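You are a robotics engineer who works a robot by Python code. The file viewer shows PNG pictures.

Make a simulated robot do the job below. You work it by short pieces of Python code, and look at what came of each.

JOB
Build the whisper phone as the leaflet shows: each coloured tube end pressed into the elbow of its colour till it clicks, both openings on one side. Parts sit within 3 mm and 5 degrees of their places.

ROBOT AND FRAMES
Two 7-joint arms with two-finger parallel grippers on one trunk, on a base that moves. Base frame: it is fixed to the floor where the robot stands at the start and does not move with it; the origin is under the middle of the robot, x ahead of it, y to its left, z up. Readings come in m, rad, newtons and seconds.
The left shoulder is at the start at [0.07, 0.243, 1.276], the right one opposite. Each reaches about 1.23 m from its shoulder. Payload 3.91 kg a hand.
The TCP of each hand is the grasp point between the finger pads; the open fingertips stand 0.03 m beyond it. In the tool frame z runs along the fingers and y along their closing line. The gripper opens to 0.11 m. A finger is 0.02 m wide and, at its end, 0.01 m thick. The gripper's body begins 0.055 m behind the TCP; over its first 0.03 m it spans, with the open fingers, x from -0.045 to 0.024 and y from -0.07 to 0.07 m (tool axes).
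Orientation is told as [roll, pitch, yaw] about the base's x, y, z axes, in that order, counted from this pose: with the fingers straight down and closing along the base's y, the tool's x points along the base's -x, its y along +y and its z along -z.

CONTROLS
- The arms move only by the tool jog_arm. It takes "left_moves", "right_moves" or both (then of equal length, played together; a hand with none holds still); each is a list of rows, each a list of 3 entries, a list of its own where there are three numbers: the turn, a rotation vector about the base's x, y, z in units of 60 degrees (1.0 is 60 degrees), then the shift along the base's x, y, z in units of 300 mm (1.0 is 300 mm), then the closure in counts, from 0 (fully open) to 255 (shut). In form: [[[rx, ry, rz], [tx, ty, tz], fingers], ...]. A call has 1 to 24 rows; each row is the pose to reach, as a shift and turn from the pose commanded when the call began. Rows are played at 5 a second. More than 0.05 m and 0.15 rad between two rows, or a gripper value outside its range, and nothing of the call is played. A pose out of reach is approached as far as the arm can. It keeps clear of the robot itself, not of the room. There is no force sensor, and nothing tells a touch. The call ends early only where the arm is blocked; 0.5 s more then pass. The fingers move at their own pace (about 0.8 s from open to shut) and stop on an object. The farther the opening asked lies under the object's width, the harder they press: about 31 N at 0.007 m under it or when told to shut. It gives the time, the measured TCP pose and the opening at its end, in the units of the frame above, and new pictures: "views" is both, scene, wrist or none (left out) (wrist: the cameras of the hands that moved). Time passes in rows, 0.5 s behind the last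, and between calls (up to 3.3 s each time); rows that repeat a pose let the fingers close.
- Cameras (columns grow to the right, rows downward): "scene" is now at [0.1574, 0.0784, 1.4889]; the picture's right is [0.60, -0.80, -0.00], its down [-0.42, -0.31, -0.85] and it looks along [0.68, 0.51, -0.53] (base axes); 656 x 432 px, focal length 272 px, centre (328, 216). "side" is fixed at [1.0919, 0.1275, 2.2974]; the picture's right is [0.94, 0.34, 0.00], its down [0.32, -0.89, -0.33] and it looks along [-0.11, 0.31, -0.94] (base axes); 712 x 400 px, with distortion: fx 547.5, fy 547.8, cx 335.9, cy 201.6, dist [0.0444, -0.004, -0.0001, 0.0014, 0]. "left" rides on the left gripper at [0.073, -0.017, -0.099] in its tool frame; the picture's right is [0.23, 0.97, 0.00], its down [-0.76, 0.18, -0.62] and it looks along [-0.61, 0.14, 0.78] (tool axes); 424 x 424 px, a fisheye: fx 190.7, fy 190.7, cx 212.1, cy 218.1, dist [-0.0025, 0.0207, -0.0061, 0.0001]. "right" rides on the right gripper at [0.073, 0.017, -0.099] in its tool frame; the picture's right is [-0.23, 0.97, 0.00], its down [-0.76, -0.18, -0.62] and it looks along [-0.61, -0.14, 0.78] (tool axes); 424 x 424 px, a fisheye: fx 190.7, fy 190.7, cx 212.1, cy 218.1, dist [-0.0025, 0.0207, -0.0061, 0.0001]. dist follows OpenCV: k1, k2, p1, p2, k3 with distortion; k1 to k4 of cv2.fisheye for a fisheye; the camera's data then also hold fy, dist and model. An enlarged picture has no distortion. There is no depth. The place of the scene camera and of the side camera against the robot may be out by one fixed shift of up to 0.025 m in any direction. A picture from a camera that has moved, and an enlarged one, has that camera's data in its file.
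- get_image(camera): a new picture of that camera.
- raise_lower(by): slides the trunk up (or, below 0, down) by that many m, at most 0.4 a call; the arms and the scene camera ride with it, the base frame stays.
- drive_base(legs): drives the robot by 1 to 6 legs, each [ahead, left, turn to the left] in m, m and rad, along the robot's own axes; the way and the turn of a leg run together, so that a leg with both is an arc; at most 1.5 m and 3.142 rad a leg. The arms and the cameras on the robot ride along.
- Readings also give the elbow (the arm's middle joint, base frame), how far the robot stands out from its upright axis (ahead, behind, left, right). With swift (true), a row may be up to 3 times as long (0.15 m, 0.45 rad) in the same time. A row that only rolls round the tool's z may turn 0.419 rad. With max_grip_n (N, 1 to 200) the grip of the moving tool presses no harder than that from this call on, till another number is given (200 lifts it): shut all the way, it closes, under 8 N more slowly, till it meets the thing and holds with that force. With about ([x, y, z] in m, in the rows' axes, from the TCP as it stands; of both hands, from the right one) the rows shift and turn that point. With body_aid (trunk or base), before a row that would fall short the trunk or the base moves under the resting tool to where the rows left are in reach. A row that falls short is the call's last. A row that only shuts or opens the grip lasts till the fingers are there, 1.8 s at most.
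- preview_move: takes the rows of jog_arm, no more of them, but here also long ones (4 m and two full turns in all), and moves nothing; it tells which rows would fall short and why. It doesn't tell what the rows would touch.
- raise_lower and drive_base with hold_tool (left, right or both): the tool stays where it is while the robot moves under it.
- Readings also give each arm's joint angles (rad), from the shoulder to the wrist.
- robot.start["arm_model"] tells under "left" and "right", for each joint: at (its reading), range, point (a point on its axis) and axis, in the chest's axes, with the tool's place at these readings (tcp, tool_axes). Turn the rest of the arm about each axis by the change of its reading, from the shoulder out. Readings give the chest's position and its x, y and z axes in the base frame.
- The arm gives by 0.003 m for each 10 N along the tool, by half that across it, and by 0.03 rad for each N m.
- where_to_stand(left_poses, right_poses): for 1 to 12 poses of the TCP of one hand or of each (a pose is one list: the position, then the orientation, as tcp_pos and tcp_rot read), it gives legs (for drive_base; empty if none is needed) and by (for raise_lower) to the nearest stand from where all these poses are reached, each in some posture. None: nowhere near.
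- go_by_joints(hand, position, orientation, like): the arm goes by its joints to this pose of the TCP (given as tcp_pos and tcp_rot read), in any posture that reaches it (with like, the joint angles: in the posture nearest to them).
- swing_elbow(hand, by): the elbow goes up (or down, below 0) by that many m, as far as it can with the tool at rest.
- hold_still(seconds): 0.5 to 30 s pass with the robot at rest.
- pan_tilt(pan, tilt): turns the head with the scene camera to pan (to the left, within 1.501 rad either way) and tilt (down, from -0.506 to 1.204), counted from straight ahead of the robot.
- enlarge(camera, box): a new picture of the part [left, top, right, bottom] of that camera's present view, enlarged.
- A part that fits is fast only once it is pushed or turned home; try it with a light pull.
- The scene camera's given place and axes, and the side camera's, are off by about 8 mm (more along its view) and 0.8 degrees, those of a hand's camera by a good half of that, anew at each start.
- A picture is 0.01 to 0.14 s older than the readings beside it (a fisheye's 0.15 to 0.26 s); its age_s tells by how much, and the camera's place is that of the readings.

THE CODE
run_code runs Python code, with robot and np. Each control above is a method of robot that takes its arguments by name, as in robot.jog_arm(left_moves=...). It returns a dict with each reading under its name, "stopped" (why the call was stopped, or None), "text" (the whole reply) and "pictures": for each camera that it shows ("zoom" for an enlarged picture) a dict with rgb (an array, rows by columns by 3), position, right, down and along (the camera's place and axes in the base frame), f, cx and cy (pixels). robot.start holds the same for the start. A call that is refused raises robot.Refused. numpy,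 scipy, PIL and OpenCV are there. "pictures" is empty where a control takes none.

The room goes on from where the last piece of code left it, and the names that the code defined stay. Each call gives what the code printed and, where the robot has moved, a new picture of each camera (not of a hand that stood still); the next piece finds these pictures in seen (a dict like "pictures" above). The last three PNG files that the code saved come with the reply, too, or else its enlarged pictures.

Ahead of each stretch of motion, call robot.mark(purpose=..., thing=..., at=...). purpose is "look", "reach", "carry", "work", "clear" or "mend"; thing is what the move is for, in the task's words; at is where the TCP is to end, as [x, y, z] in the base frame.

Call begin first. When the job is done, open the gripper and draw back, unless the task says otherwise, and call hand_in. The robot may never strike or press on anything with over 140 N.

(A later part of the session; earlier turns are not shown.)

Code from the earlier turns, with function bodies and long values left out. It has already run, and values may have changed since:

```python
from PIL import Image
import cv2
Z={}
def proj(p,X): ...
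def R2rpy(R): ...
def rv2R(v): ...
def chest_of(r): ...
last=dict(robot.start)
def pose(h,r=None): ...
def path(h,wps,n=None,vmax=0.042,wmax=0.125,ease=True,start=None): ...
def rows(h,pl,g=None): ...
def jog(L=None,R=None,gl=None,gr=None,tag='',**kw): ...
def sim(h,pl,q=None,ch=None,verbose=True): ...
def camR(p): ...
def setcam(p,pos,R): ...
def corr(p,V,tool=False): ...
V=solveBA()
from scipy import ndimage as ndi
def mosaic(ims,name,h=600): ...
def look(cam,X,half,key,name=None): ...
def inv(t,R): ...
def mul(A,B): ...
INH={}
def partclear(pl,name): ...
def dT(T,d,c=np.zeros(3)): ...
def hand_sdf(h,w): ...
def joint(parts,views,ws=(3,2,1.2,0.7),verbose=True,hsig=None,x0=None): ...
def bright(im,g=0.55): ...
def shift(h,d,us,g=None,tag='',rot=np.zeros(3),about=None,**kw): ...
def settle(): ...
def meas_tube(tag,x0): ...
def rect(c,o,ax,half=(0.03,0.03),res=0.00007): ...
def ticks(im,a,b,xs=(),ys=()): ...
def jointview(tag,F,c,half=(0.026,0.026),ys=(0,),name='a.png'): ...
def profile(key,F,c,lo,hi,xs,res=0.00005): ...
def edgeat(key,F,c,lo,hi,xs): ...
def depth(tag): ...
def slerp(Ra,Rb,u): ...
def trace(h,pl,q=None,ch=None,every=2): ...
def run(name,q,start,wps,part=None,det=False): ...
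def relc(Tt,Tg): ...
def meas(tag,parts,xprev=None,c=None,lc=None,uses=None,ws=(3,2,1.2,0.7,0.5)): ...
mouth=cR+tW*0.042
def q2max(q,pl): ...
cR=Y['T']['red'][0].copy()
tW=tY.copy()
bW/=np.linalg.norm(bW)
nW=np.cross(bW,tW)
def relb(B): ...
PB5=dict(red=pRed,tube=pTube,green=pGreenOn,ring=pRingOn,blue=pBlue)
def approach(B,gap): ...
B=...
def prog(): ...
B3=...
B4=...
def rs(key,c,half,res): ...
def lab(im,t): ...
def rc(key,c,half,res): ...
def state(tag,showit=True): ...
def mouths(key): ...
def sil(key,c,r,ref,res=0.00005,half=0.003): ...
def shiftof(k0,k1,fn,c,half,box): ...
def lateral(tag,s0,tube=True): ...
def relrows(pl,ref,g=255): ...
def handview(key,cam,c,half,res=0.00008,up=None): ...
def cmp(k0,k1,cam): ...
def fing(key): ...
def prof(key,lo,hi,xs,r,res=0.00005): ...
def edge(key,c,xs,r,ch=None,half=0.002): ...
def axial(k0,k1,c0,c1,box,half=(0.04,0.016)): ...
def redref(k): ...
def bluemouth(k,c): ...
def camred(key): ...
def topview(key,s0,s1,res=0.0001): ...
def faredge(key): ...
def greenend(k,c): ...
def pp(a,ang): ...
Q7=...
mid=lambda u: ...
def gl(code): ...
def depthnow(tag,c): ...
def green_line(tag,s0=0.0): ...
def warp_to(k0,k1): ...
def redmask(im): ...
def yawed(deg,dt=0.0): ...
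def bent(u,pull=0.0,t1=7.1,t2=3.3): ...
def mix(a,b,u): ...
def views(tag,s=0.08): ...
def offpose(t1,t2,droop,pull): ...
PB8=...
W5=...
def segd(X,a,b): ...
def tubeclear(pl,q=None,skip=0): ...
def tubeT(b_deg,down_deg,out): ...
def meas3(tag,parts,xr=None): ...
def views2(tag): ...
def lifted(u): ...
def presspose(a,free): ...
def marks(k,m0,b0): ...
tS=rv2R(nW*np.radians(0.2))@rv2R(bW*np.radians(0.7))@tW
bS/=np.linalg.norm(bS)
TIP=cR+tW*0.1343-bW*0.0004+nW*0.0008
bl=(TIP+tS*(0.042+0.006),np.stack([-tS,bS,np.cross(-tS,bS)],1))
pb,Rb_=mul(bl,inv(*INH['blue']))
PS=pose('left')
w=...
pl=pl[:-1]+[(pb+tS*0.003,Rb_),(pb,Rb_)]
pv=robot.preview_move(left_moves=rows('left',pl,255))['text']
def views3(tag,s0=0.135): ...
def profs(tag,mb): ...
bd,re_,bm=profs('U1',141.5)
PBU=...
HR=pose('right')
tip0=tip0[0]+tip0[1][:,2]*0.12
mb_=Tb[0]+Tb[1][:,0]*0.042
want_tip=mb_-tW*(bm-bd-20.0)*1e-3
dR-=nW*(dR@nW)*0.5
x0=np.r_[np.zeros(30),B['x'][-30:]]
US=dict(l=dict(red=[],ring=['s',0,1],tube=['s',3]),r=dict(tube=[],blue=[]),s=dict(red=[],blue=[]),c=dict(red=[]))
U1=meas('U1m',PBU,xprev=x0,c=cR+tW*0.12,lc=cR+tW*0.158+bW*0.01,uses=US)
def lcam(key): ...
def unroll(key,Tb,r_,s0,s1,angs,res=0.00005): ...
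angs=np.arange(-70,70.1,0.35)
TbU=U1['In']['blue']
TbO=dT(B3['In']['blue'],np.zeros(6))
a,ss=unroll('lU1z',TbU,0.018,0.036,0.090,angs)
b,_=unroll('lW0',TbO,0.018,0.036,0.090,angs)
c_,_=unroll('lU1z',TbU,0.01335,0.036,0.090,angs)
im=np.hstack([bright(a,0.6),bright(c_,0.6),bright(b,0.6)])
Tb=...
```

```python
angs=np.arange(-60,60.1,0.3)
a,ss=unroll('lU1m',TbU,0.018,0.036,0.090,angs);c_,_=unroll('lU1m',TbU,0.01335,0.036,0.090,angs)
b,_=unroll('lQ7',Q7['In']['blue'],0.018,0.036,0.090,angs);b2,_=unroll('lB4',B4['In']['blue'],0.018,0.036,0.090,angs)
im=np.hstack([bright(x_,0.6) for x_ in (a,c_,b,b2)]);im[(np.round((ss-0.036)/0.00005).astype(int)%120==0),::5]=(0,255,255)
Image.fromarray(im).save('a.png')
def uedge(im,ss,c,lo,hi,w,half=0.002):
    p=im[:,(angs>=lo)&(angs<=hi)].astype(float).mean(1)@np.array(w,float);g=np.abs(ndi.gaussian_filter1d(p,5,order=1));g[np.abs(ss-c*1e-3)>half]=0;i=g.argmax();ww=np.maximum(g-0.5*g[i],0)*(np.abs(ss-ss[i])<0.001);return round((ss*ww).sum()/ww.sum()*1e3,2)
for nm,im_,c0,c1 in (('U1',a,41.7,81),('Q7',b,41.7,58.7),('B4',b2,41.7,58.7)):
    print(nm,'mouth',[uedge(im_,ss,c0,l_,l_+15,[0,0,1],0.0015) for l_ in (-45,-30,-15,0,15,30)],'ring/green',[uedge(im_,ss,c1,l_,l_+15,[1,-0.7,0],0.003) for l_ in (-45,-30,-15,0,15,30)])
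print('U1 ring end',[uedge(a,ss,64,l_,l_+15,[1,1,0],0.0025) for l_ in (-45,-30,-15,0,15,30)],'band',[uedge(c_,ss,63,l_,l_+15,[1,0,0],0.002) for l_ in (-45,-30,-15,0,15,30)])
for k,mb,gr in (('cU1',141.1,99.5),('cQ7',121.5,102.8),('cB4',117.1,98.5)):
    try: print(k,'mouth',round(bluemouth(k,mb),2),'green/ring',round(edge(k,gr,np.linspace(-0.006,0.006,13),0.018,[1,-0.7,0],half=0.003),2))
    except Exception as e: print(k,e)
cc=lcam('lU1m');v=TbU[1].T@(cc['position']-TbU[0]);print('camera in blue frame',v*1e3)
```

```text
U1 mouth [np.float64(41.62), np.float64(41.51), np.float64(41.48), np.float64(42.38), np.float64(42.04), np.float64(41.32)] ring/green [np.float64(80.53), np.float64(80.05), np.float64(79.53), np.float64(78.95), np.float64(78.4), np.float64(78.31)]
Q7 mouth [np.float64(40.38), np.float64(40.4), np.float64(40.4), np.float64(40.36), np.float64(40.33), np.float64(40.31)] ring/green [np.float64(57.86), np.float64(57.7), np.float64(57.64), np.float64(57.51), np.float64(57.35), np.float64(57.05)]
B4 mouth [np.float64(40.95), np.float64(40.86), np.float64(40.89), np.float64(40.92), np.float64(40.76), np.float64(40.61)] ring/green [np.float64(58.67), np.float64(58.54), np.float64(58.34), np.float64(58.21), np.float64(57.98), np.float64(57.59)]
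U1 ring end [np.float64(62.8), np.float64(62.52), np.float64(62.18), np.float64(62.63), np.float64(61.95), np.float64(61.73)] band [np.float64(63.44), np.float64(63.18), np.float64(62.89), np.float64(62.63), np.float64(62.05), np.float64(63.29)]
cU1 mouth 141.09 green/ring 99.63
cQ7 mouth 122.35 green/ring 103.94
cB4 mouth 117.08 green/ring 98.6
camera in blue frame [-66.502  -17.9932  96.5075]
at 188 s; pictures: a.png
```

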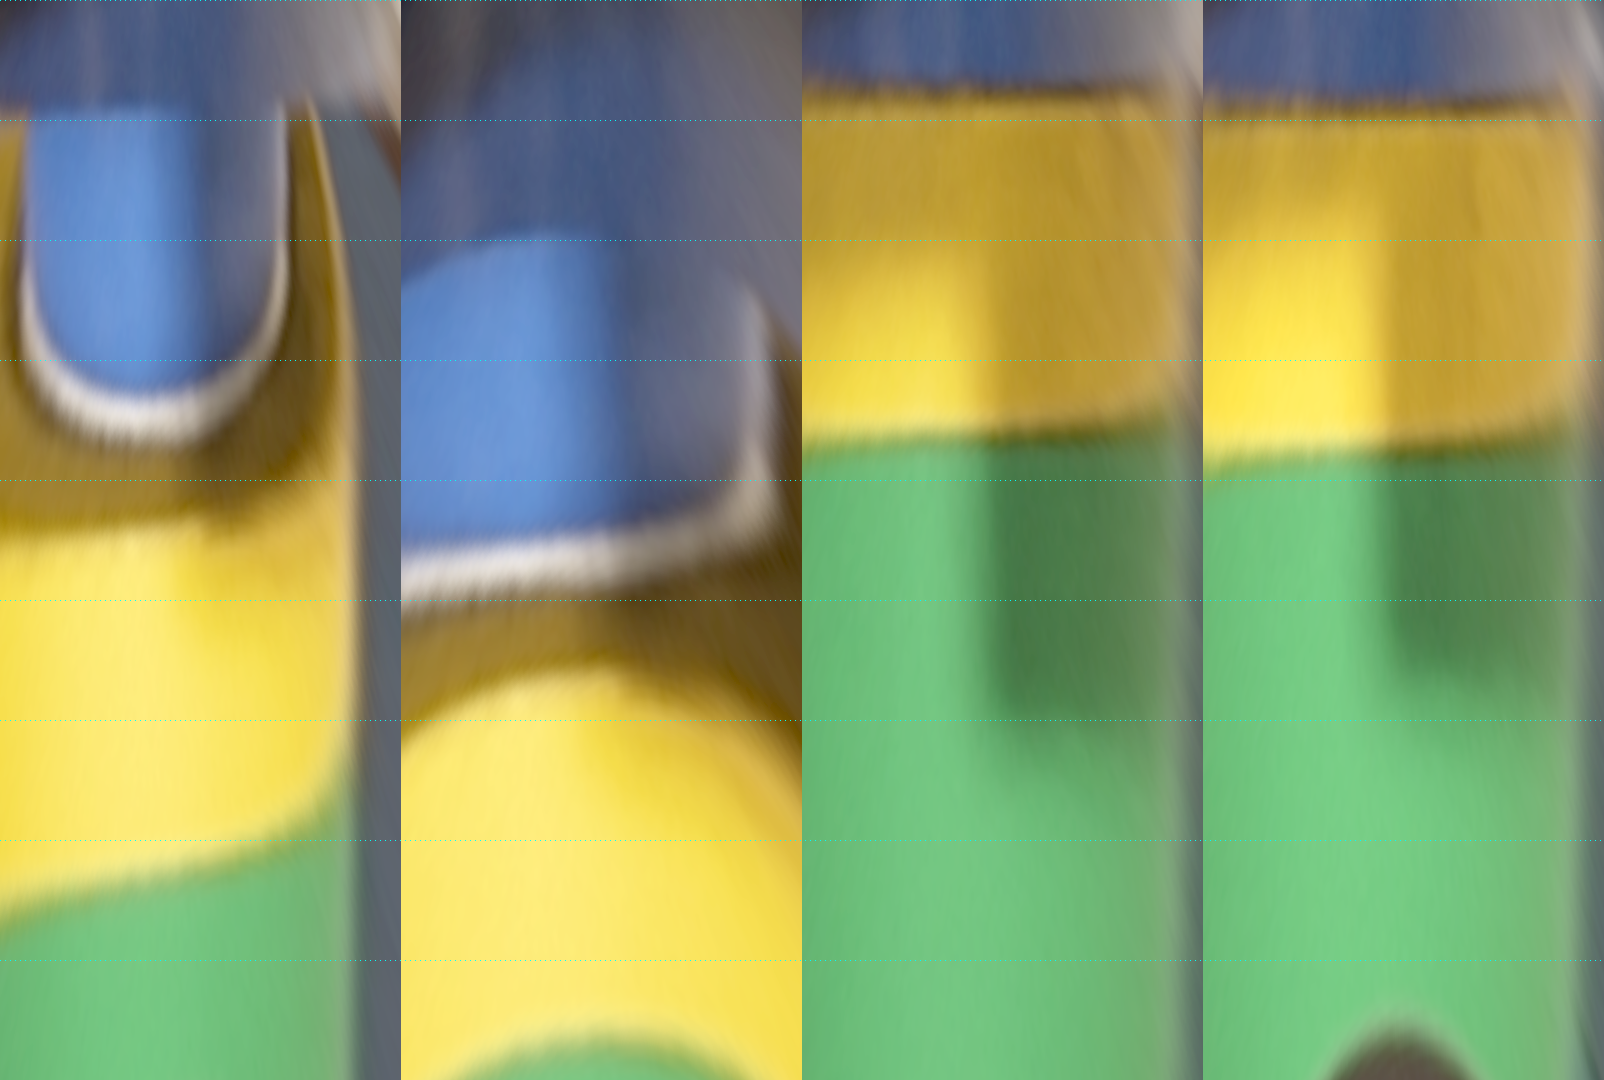

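```python
def offset(tag,mb):
    k='c'+tag;bd,re_,bm=profs(tag,mb);gr=edge(k,bd-18.5,np.linspace(-0.006,0.006,13),0.018,[1,-0.7,0],half=0.003)
    look('left',pose('left')[0]+tW*0.015+bW*0.008-nW*0.028,0.05,'lo'+tag)
    a,ss=unroll('lo'+tag,TbU,0.018,0.036,0.090,angs);c_,_=unroll('lo'+tag,TbU,0.01335,0.036,0.090,angs)
    mo=np.mean([uedge(a,ss,41.5,l_,l_+15,[0,0,1],0.001) for l_ in (-45,-30,-15)])
    L_=(-45,-30,-15,0,15);rg=[uedge(a,ss,41.5+bm-gr-2,l_,l_+15,[1,-0.7,0],0.004) for l_ in L_]
    f1=(rg[2]+2+66.5)/80.2;dn=-((rg[2]-41.5)-(bm-gr)+0.33)/f1-0.5
    db=-((rg[4]-rg[0])/(1.35*f1)+0.18*(dn+0.5))-0.28
    print('mouth %.2f'%mo,'ring/green',np.array(rg),'-> blue above the tube %.2f, to +b %.2f, gap %.2f'%(dn,db,bm-bd-20.2))
    if bm-bd>9:
        be=[uedge(c_,ss,41.5+bm-bd-1,l_,l_+15,[1,0,0],0.0022) for l_ in L_];f2=(be[2]+67.5)/84.8
        print('band',np.array(be),'-> above %.2f'%(-((be[2]-41.5)-(bm-bd)+0.1)/f2))
    Image.fromarray(np.hstack([bright(a,0.6),bright(c_,0.6)])).save('c.png');return dn,db
offset('U1',141.1)
d=-tS*0.001-nW*0.001-bW*0.00025
robot.mark(purpose='work',thing='blue elbow onto the blue tube end',at=(pose('left')[0]-tS*0.022).tolist())
r=shift('left',d,[0.6,1],g=255,tag='blue near 2')
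views3('U2');offset('U2',140.1)
```

```text
band 118.11 ring end 116.74 blue mouth 141.09 -> band to mouth 22.98
code183:8: RuntimeWarning: invalid value encountered in scalar divide
  p=im[:,(angs>=lo)&(angs<=hi)].astype(float).mean(1)@np.array(w,float);g=np.abs(ndi.gaussian_filter1d(p,5,order=1));g[np.abs(ss-c*1e-3)>half]=0;i=g.argmax();ww=np.maximum(g-0.5*g[i],0)*(np.abs(ss-ss[i])<0.001);return round((ss*ww).sum()/ww.sum()*1e3,2)
mouth 41.51 ring/green [80.53 79.48 77.08   nan 77.  ] -> blue above the tube 2.56, to +b 0.61, gap 2.78
band [63.37 63.12 62.85 62.6  62.01] -> above 0.99
stopped: None clock 188.8
left [0.989, 0.3937, 0.9868] [-0.004, 0.062, -1.451] w 0.0349 q [-0.148  0.991 -0.428  2.409  0.716 -1.696 -0.822] elb [0.5701, 0.6505, 1.1653] sw 68.1
right [1.0044, 0.27, 0.9418] [-0.006, -0.591, 1.695] w 0.0348 q [ 1.674 -0.218 -2.532  2.101  0.049 -0.651  1.874] elb [1.2869, 0.0157, 1.4981] sw 134.4
base [0.6879, -0.032, 0.252] chest [0.6932, -0.0206, 1.4744] [-0.922, 0.018]
U2 finger 0.15 faredge [97.46 97.65 97.64 97.46 97.  ] line [-0.36 -0.45 -0.18  0.21  0.32  0.22] [ 0.3 -0.3  1. ] [ 0.15 -1.1   0.99]
band 117.99 ring end 116.60 blue mouth 140.64 -> band to mouth 22.66
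mouth 41.60 ring/green [80.58 79.42 76.9    nan 76.67] -> blue above the tube 2.48, to +b 0.78, gap 2.46
band [62.95 62.59 62.29 61.95 61.45] -> above 1.15
at 189 s; pictures: scene, side, a.png, b.png, c.png
```

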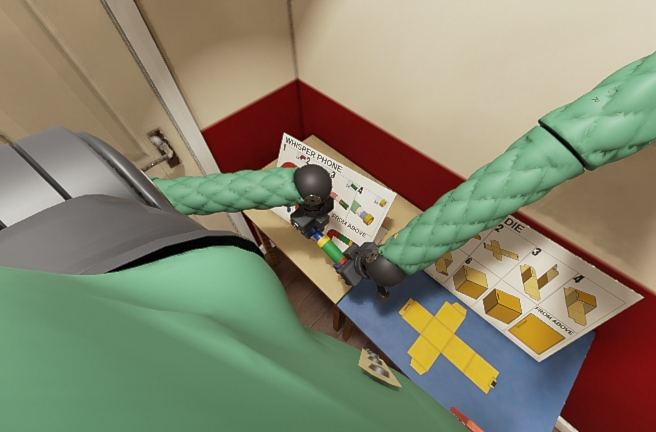

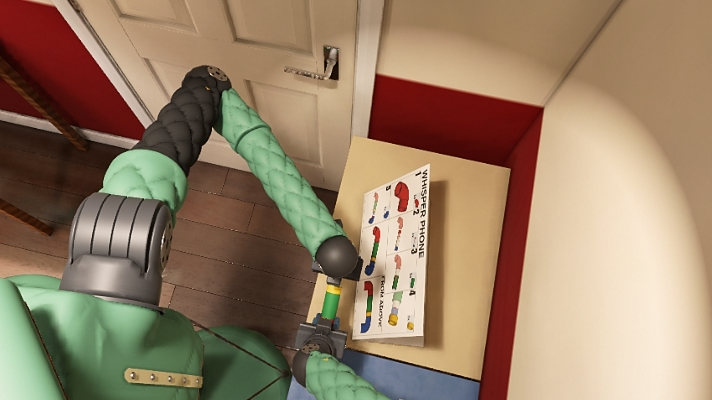

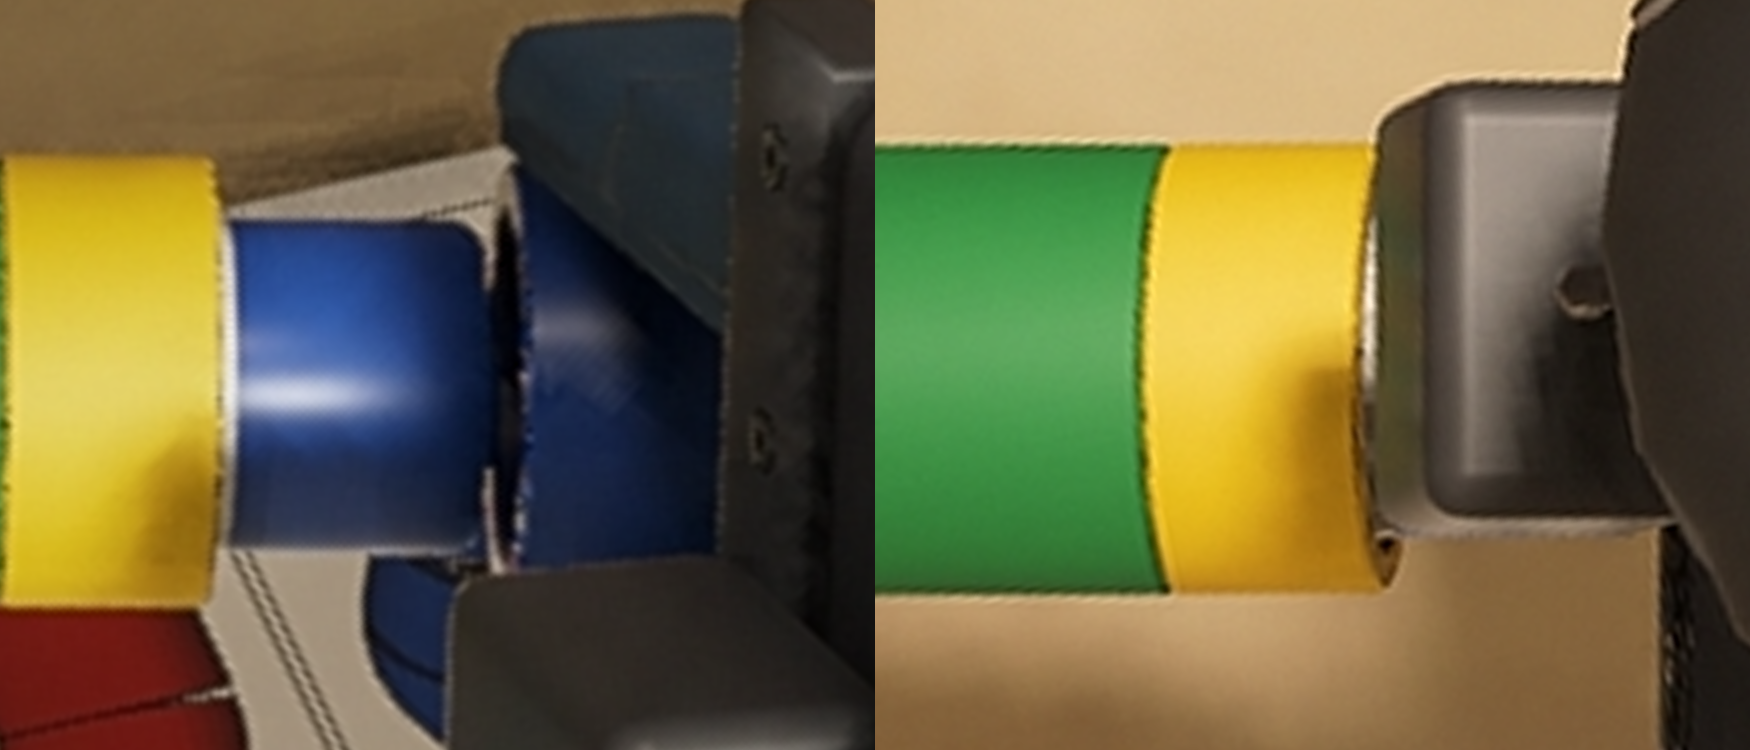

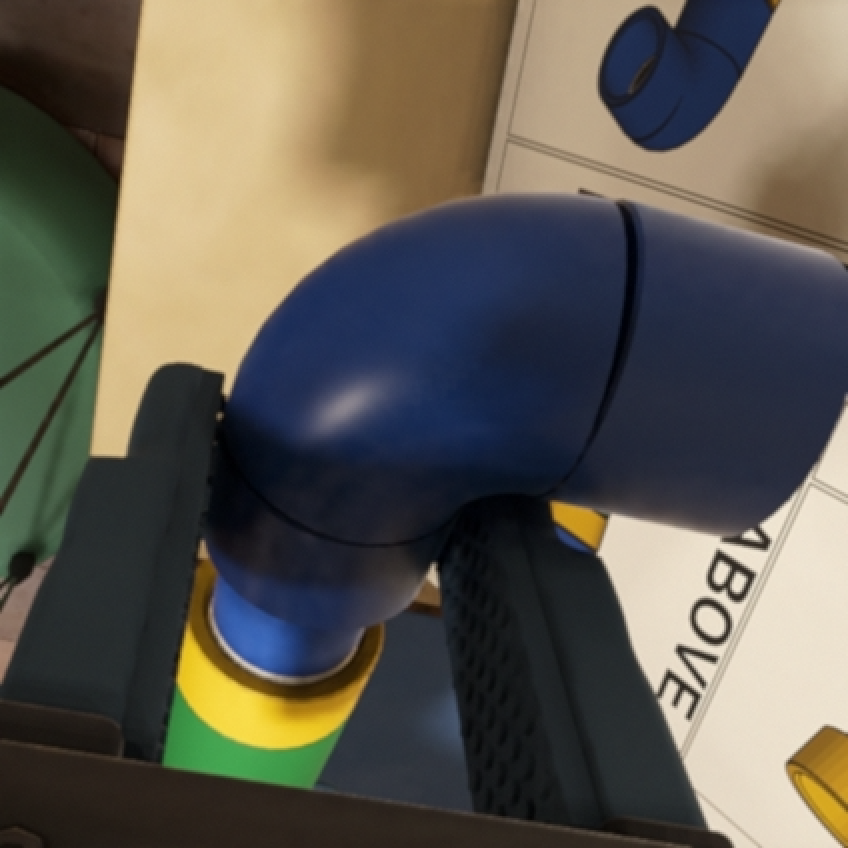

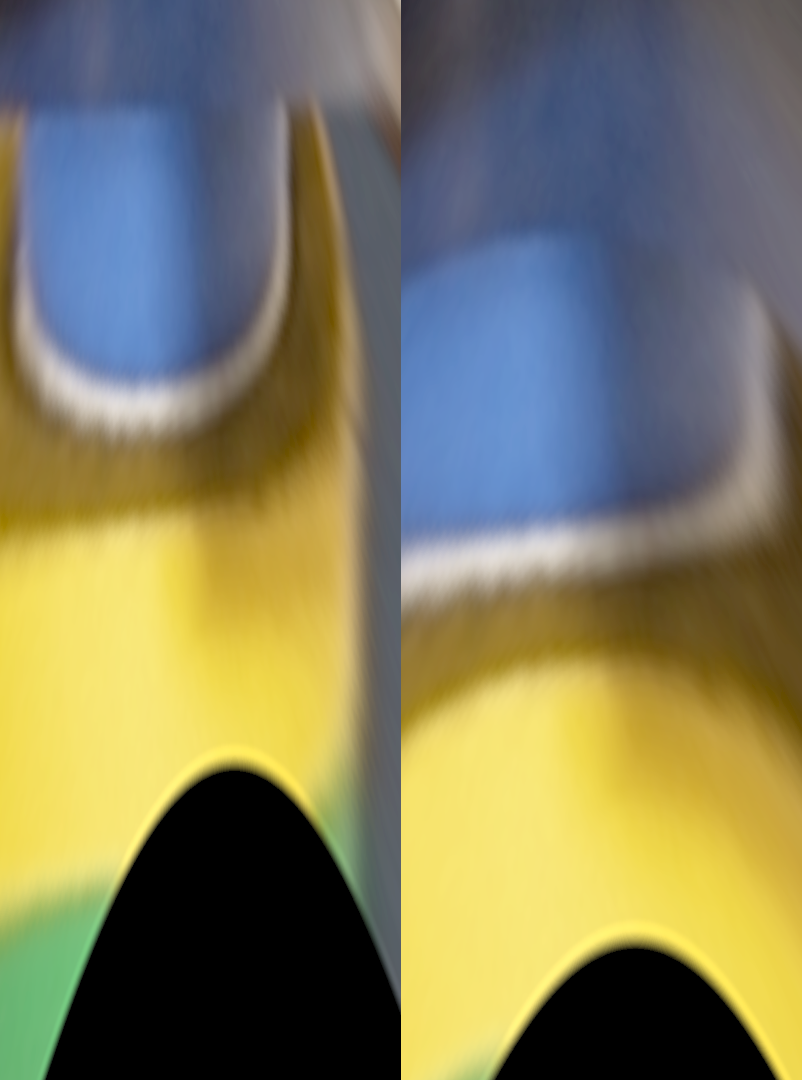

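```python
def offset(tag,mb):
    k='c'+tag;bd,re_,bm=profs(tag,mb);gr=edge(k,bd-18.5,np.linspace(-0.006,0.006,13),0.018,[1,-0.7,0],half=0.003)
    a,ss=unroll('l'+tag,TbU,0.018,0.036,0.090,angs);c_,_=unroll('l'+tag,TbU,0.01335,0.036,0.090,angs)
    L_=(-45,-30,-15,0,15);rg=[uedge(a,ss,41.5+bm-gr-2,l_,l_+15,[1,-0.7,0],0.004) for l_ in L_]
    f1=(rg[2]+2+66.5)/80.2;dn=-((rg[2]-41.5)-(bm-gr)+0.33)/f1-0.5
    db=-((rg[4]-rg[0])/(1.35*f1)+0.18*(dn+0.5))-0.28
    print('ring/green',np.array(rg),'-> blue above the tube %.2f, to +b %.2f, gap %.2f'%(dn,db,bm-bd-20.2))
    if bm-bd>9:
        be=[uedge(c_,ss,41.5+bm-bd-1,l_,l_+15,[1,0,0],0.0022) for l_ in L_];f2=(be[2]+67.5)/84.8;dn2=-((be[2]-41.5)-(bm-bd)+0.1)/f2
        print('band',np.array(be),'-> above %.2f, to +b %.2f'%(dn2,-((be[4]-be[0])/(1.3*f2)+0.18*dn2)-0.23))
    return dn,db
offset('U1',141.1);offset('U2',140.6)
d=-tS*0.0008-nW*0.0007-bW*0.00035
r=shift('left',d,[0.6,1],g=255,tag='blue near 3')
views3('U3');offset('U3',139.8)
```

```text
band 118.11 ring end 116.74 blue mouth 141.09 -> band to mouth 22.98
ring/green [80.53 80.07 79.54 78.96 77.95] -> blue above the tube 1.18, to +b 0.45, gap 2.78
band [63.43 63.14 62.88 62.56 62.07] -> above 0.97, to +b 0.27
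band 117.99 ring end 116.60 blue mouth 140.64 -> band to mouth 22.65
ring/green [80.55 79.95 79.36 78.7  77.75] -> blue above the tube 1.10, to +b 0.56, gap 2.45
band [62.96 62.6  62.28 61.95 61.46] -> above 1.15, to +b 0.32
stopped: None clock 189.4
left [0.9884, 0.3934, 0.9852] [-0.004, 0.062, -1.451] w 0.0349 q [-0.15   0.991 -0.429  2.409  0.714 -1.695 -0.822] elb [0.5688, 0.649, 1.1666] sw 68.2
right [1.0044, 0.27, 0.9418] [-0.006, -0.591, 1.695] w 0.0348 q [ 1.674 -0.218 -2.532  2.101  0.049 -0.651  1.874] elb [1.2869, 0.0157, 1.4981] sw 134.4
base [0.6879, -0.0319, 0.252] chest [0.6932, -0.0206, 1.4744] [-0.922, 0.018]
U3 finger 0.15 faredge [97.48 97.63 97.65 97.52 97.05] line [-0.41 -0.51 -0.2   0.26  0.37  0.24] [ 0.25 -0.35  1.  ] [ 0.2 -1.1  1. ]
band 117.99 ring end 116.60 blue mouth 139.73 -> band to mouth 21.74
ring/green [80.15 79.88 79.64 79.29 78.99] -> blue above the tube 0.45, to +b 0.01, gap 1.54
band [62.48 62.45 62.39 62.36 62.26] -> above 0.49, to +b -0.21
at 189 s; pictures: scene, side, a.png, b.png
```

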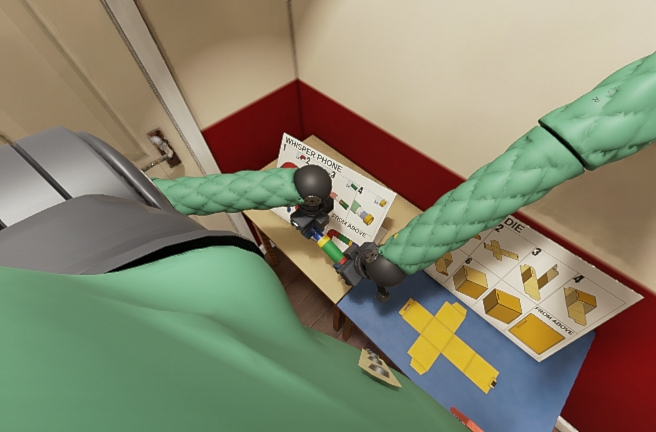

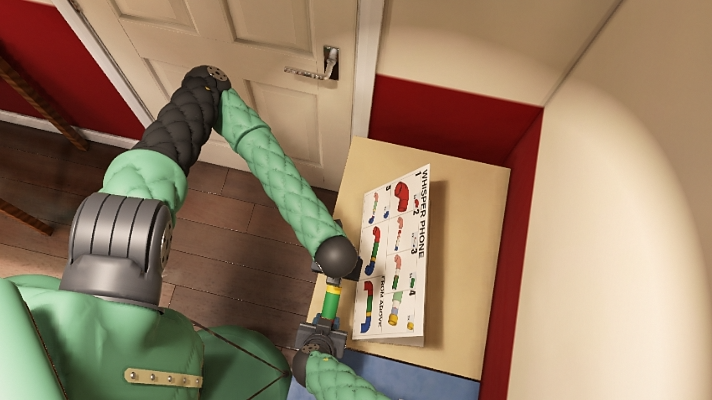

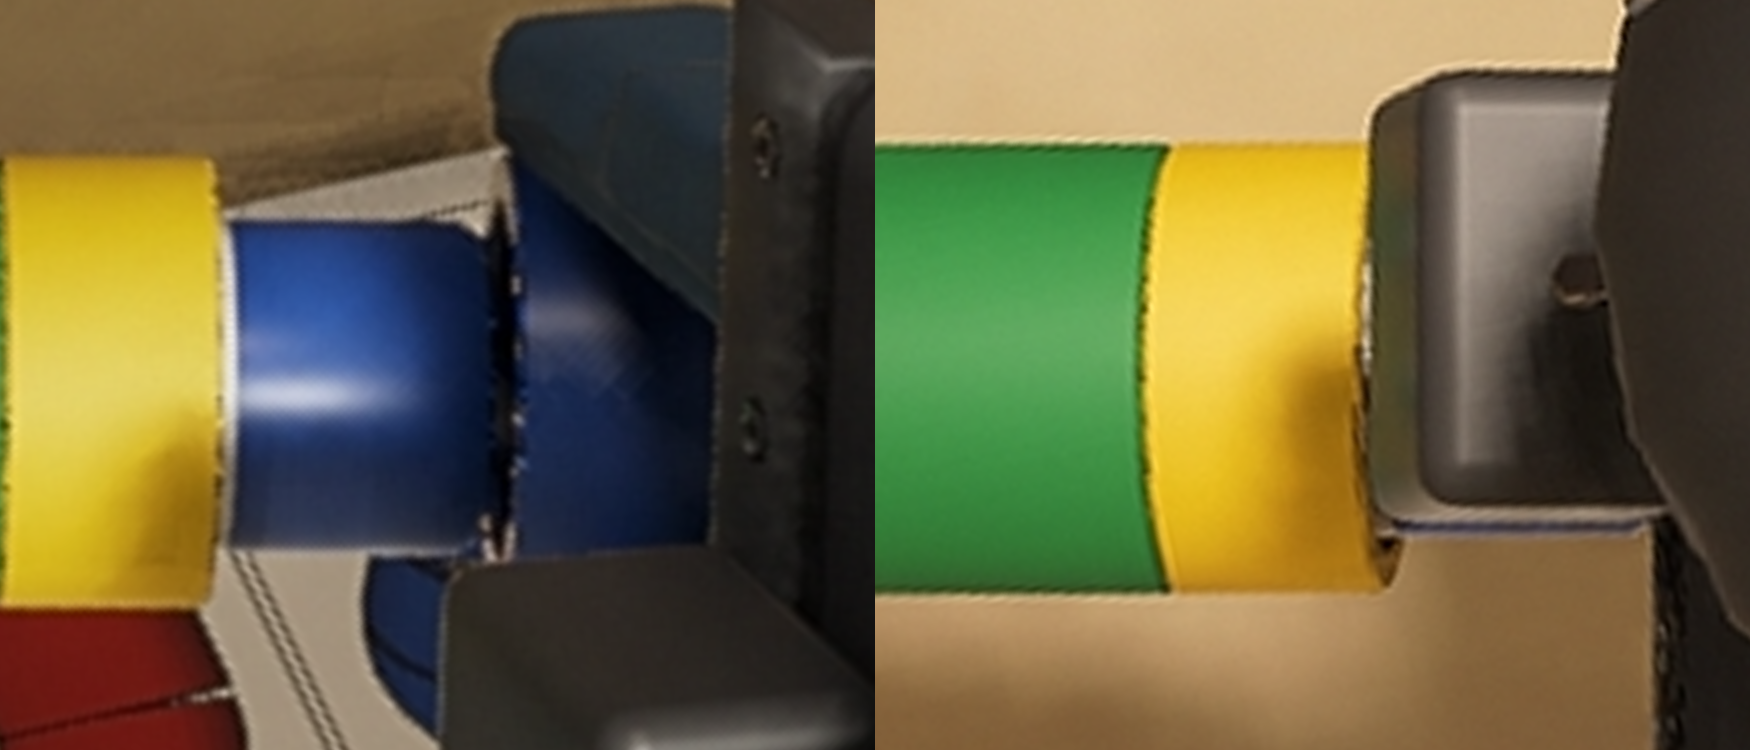

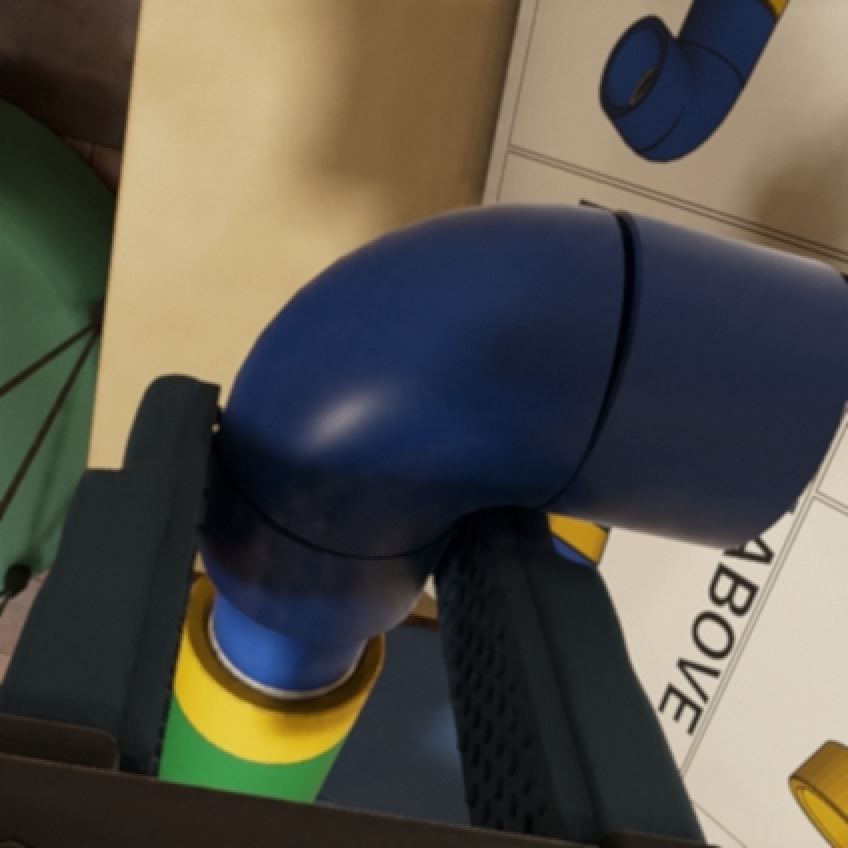

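```python
r=shift('left',-tS*0.0024,[0.4,0.75,1],g=255,tag='blue near 4')
views3('U4');offset('U4',137.3)
```

```text
stopped: None clock 190.4
left [0.9902, 0.3895, 0.9819] [-0.004, 0.062, -1.451] w 0.0349 q [-0.145  0.984 -0.436  2.409  0.707 -1.7   -0.82 ] elb [0.5695, 0.6477, 1.1609] sw 67.6
right [1.0044, 0.27, 0.9418] [-0.006, -0.591, 1.695] w 0.0348 q [ 1.674 -0.218 -2.532  2.101  0.049 -0.651  1.874] elb [1.2869, 0.0157, 1.4981] sw 134.4
base [0.6879, -0.0319, 0.252] chest [0.6931, -0.0206, 1.4744] [-0.922, 0.018]
U4 finger 0.15 faredge [97.51 97.63 97.6  97.41 97.01] line [-0.43 -0.53 -0.2   0.27  0.38  0.23] [ 0.2  -0.35  1.  ] [ 0.2 -1.1  1. ]
band 118.01 ring end 116.60 blue mouth 135.91 -> band to mouth 17.90
ring/green [78.53 78.49 78.49 78.46 78.44] -> blue above the tube -1.01, to +b -0.15, gap -2.30
band [60.41 60.47 60.5  60.52 60.55] -> above -0.79, to +b -0.16
at 190 s; pictures: scene, side, a.png, b.png
```

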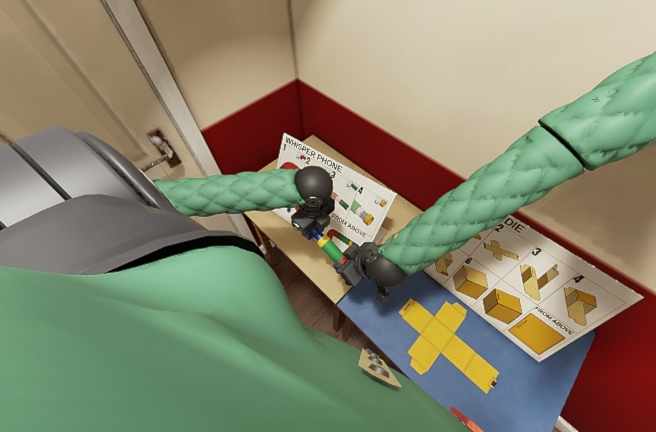

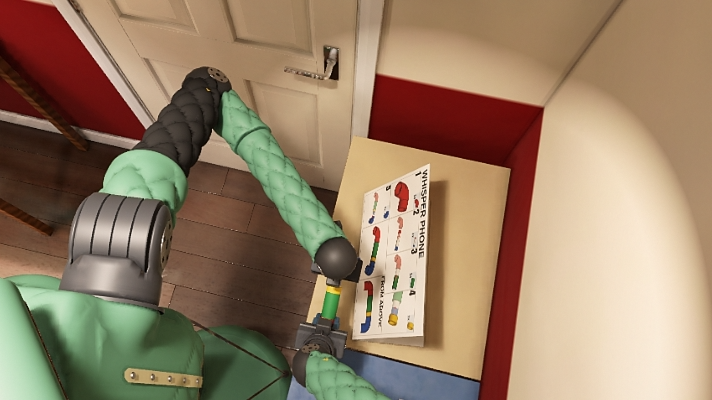

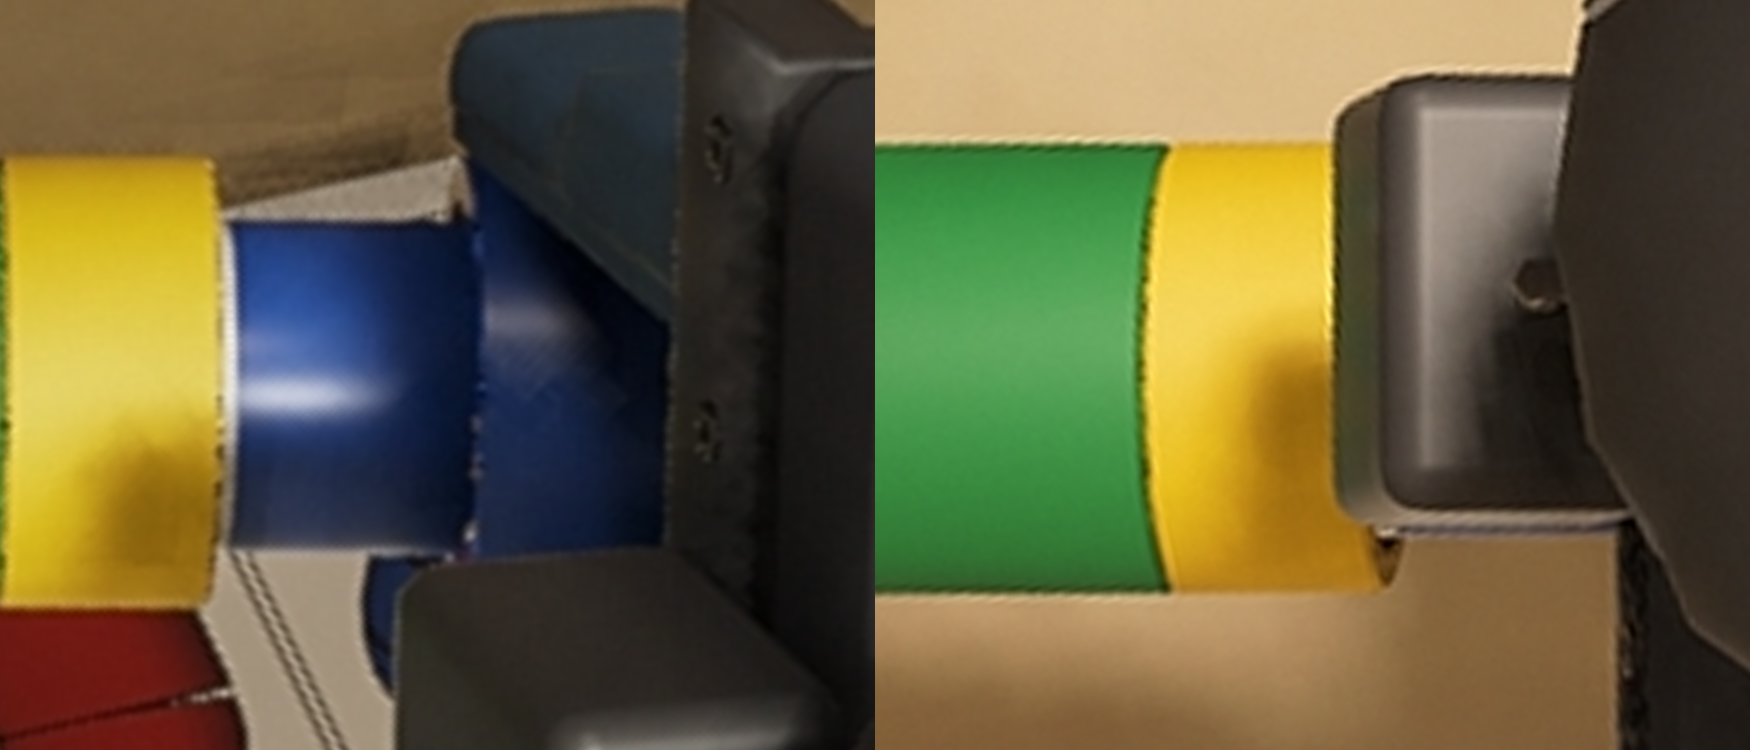

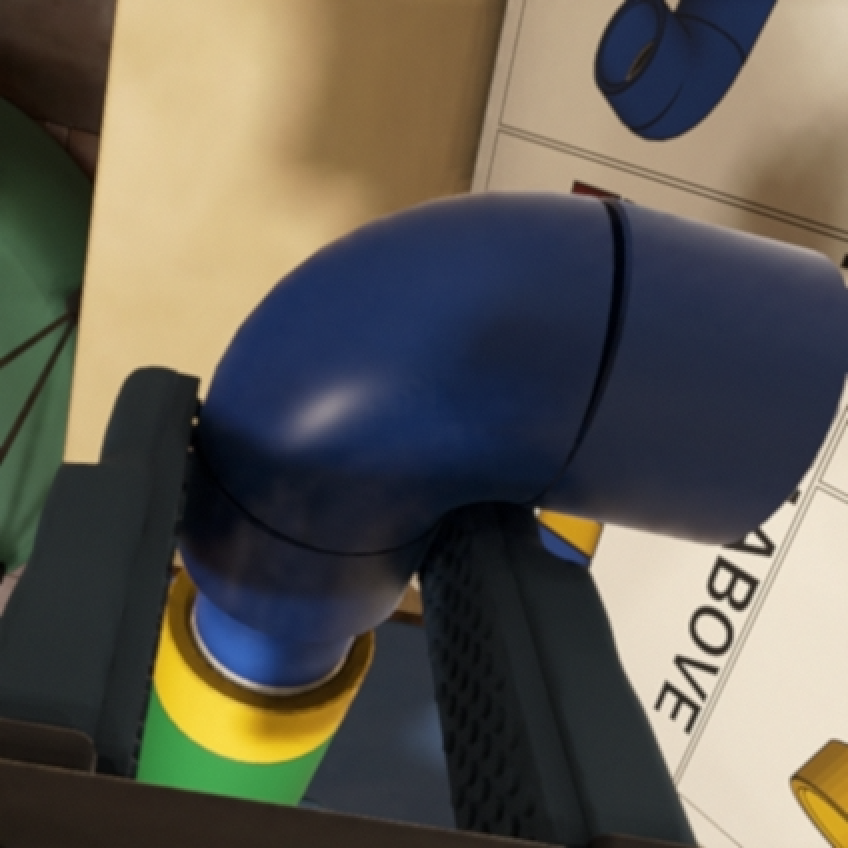

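```python
pL_,RL_=pose('left');lat=nW*0.0006+bW*0.00015
pl=[(pL_+lat*u_-tS*a_,RL_) for u_,a_ in ((0.8,0.0002),(1,0.0012),(1,0.003),(1,0.006),(1,0.0095),(1,0.0115))]
r=jog(L=pl,gl=255,tag='blue on')
views3('U5',0.125)
try: offset('U5',125)
except Exception as e: print(e)
marks('cU5',37.2,118)
```

```text
stopped: None clock 191.8
left [0.9925, 0.378, 0.9814] [-0.004, 0.062, -1.451] w 0.0349 q [-0.129  0.96  -0.461  2.409  0.688 -1.717 -0.812] elb [0.5725, 0.6409, 1.1499] sw 65.7
right [1.0044, 0.2699, 0.9419] [-0.006, -0.592, 1.692] w 0.0348 q [ 1.672 -0.216 -2.532  2.101  0.047 -0.651  1.874] elb [1.289, 0.0227, 1.4996] sw 134.3
base [0.6879, -0.0319, 0.252] chest [0.6932, -0.0208, 1.4744] [-0.922, 0.018]
U5 finger 0.25 faredge [97.58 97.64 97.25 96.61 96.33] line [-0.53 -0.66 -0.26  0.33  0.43  0.2 ] [ 0.1  -0.25  1.  ] [ 0.25 -1.2   1.  ]
band 118.08 ring end 116.88 blue mouth 124.36 -> band to mouth 6.28
ring/green [67.97 67.82 67.67 67.44 67.09] -> blue above the tube -1.49, to +b 0.28, gap -13.92
cU5 mouth 37.11 band 118.08 between 80.97
at 192 s; pictures: scene, left, side, a.png, b.png
```

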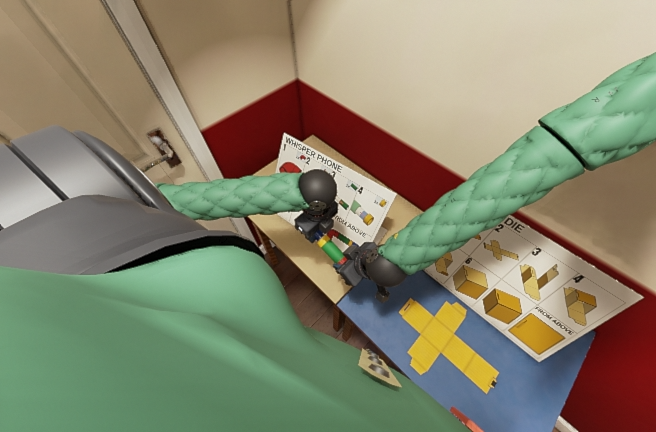

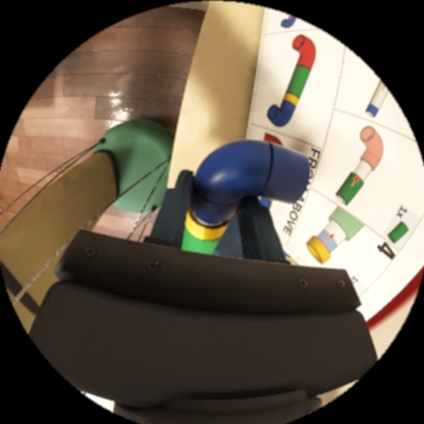

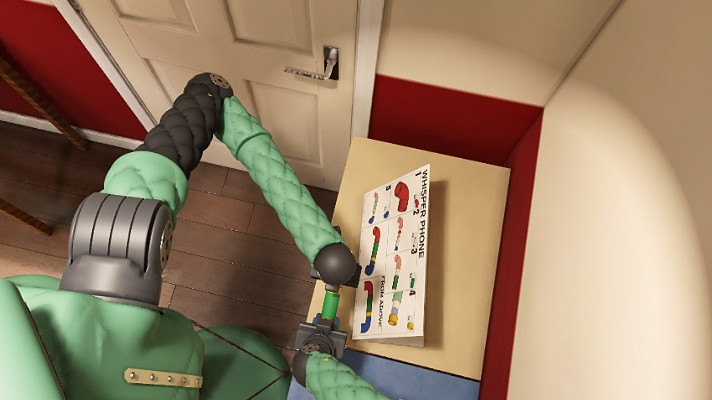

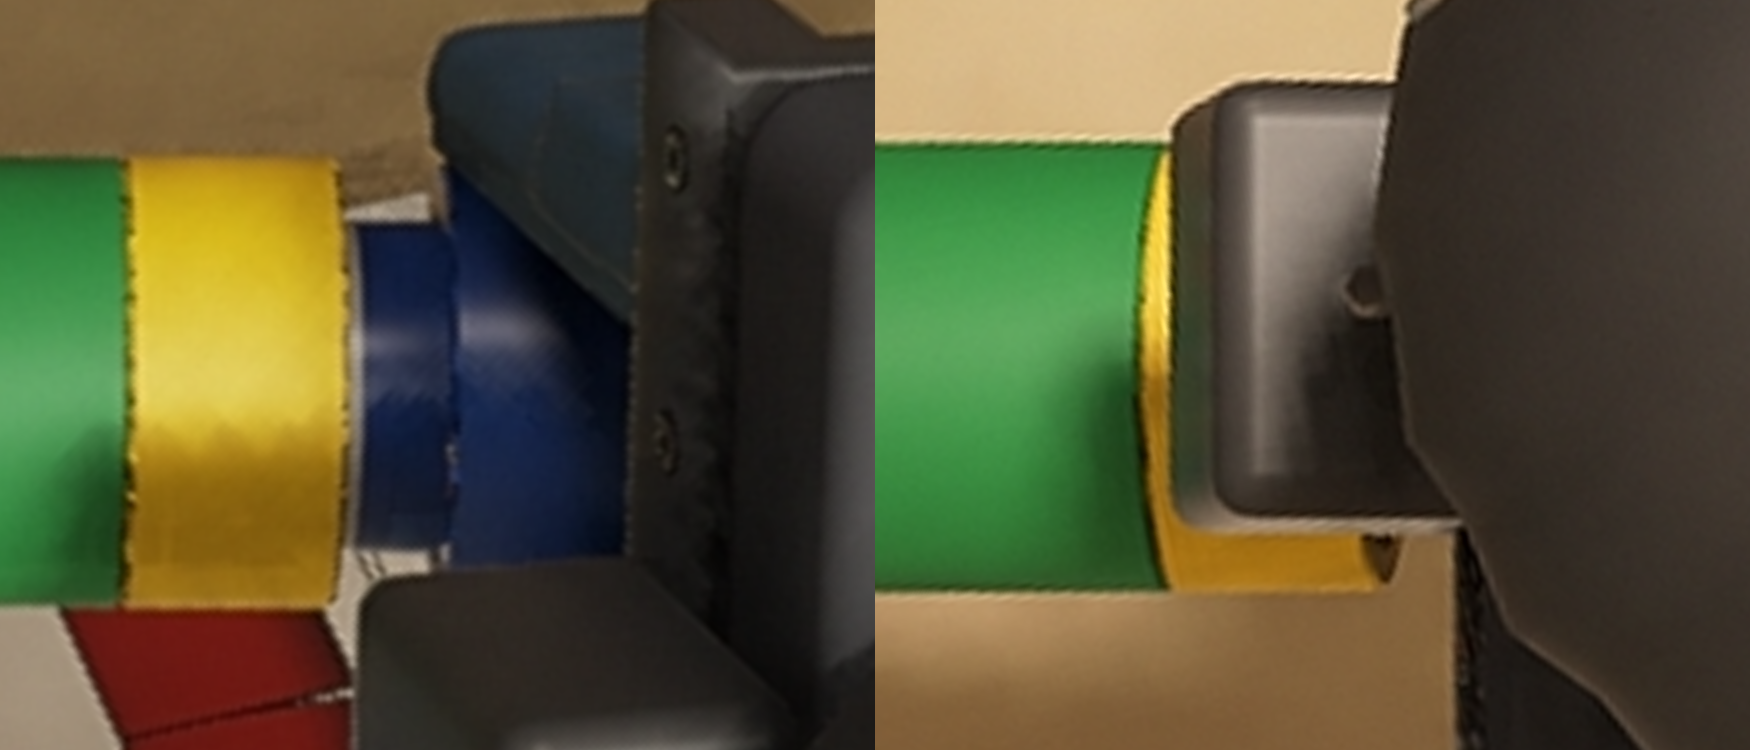

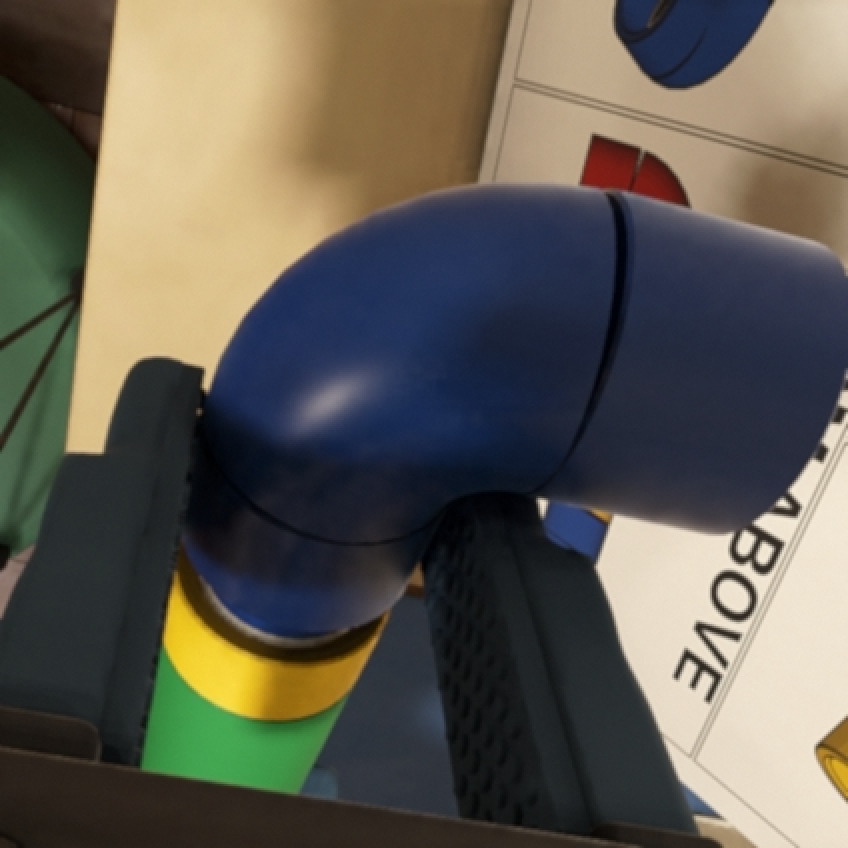

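```python
pL_,RL_=pose('left');pL_=pL_+nW*0.0003-bW*0.0001;pR_=pose('right')[0];FREE=0.0075
pl=[presspose(a_,FREE) for a_ in (0.0018,0.0045,0.007,0.0095,0.012,0.0145,0.0145)]
robot.mark(purpose='work',thing='blue elbow onto the blue tube end, till it clicks',at=(pL_-tS*0.011).tolist())
r=jog(L=pl,gl=255,tag='press blue 3');CMD5=pl[-1]
f_=views3('U6',0.112)
Image.fromarray(np.rot90(rc('cU6',cR+tW*0.075,(0.026,0.062),0.0001),-1)).save('c.png')
def m2m(k,f_):
    xs_=np.linspace(-0.003,0.006,19);m0=36.9+f_
    s,p=prof(k,m0*1e-3-0.003,m0*1e-3+0.003,xs_,0.018);v=ndi.gaussian_filter1d(p[:,0],2);lv=0.75*np.median(v[:20]);i=np.where(v<lv)[0][0];mo=s[i-1]+(v[i-1]-lv)/(v[i-1]-v[i])*0.05
    bm=bluemouth(k,mo+81.2);print(k,'red mouth %.2f blue mouth %.2f mouth to mouth %.2f'%(mo,bm,bm-mo))
m2m('cU6',f_)
for k,f0 in (('cX3s',-1.95+3.7),('cX4s',-7.45+3.7),('cX5s',-0.25+3.7),('cB4',-4.5+3.7)): m2m(k,f0)
```

```text
stopped: None clock 193.4
left [0.9942, 0.368, 0.9773] [-0.004, 0.062, -1.451] w 0.0349 q [-0.117  0.939 -0.483  2.409  0.668 -1.731 -0.805] elb [0.5768, 0.6341, 1.1413] sw 64.1
right [1.0062, 0.266, 0.9421] [-0.003, -0.585, 1.693] w 0.0348 q [ 1.674 -0.216 -2.538  2.105  0.049 -0.649  1.873] elb [1.289, 0.0227, 1.4996] sw 134.7
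base [0.6879, -0.0319, 0.252] chest [0.6932, -0.0208, 1.4744] [-0.922, 0.018]
U6 finger -3.45 faredge [97.9  97.9  97.56 97.05 97.01] line [-0.56 -0.64 -0.17  0.25  0.35  0.21] [0.05 3.2  1.  ] [0.1  2.5  0.99]
cU6 red mouth 33.58 blue mouth 114.74 mouth to mouth 81.16
cX3s red mouth 38.82 blue mouth 119.49 mouth to mouth 80.67
cX4s red mouth 33.10 blue mouth 113.93 mouth to mouth 80.84
cX5s red mouth 40.08 blue mouth 121.40 mouth to mouth 81.32
cB4 red mouth 36.06 blue mouth 117.06 mouth to mouth 81.00
at 193 s; pictures: scene, right, left, side, a.png, b.png, c.png
```

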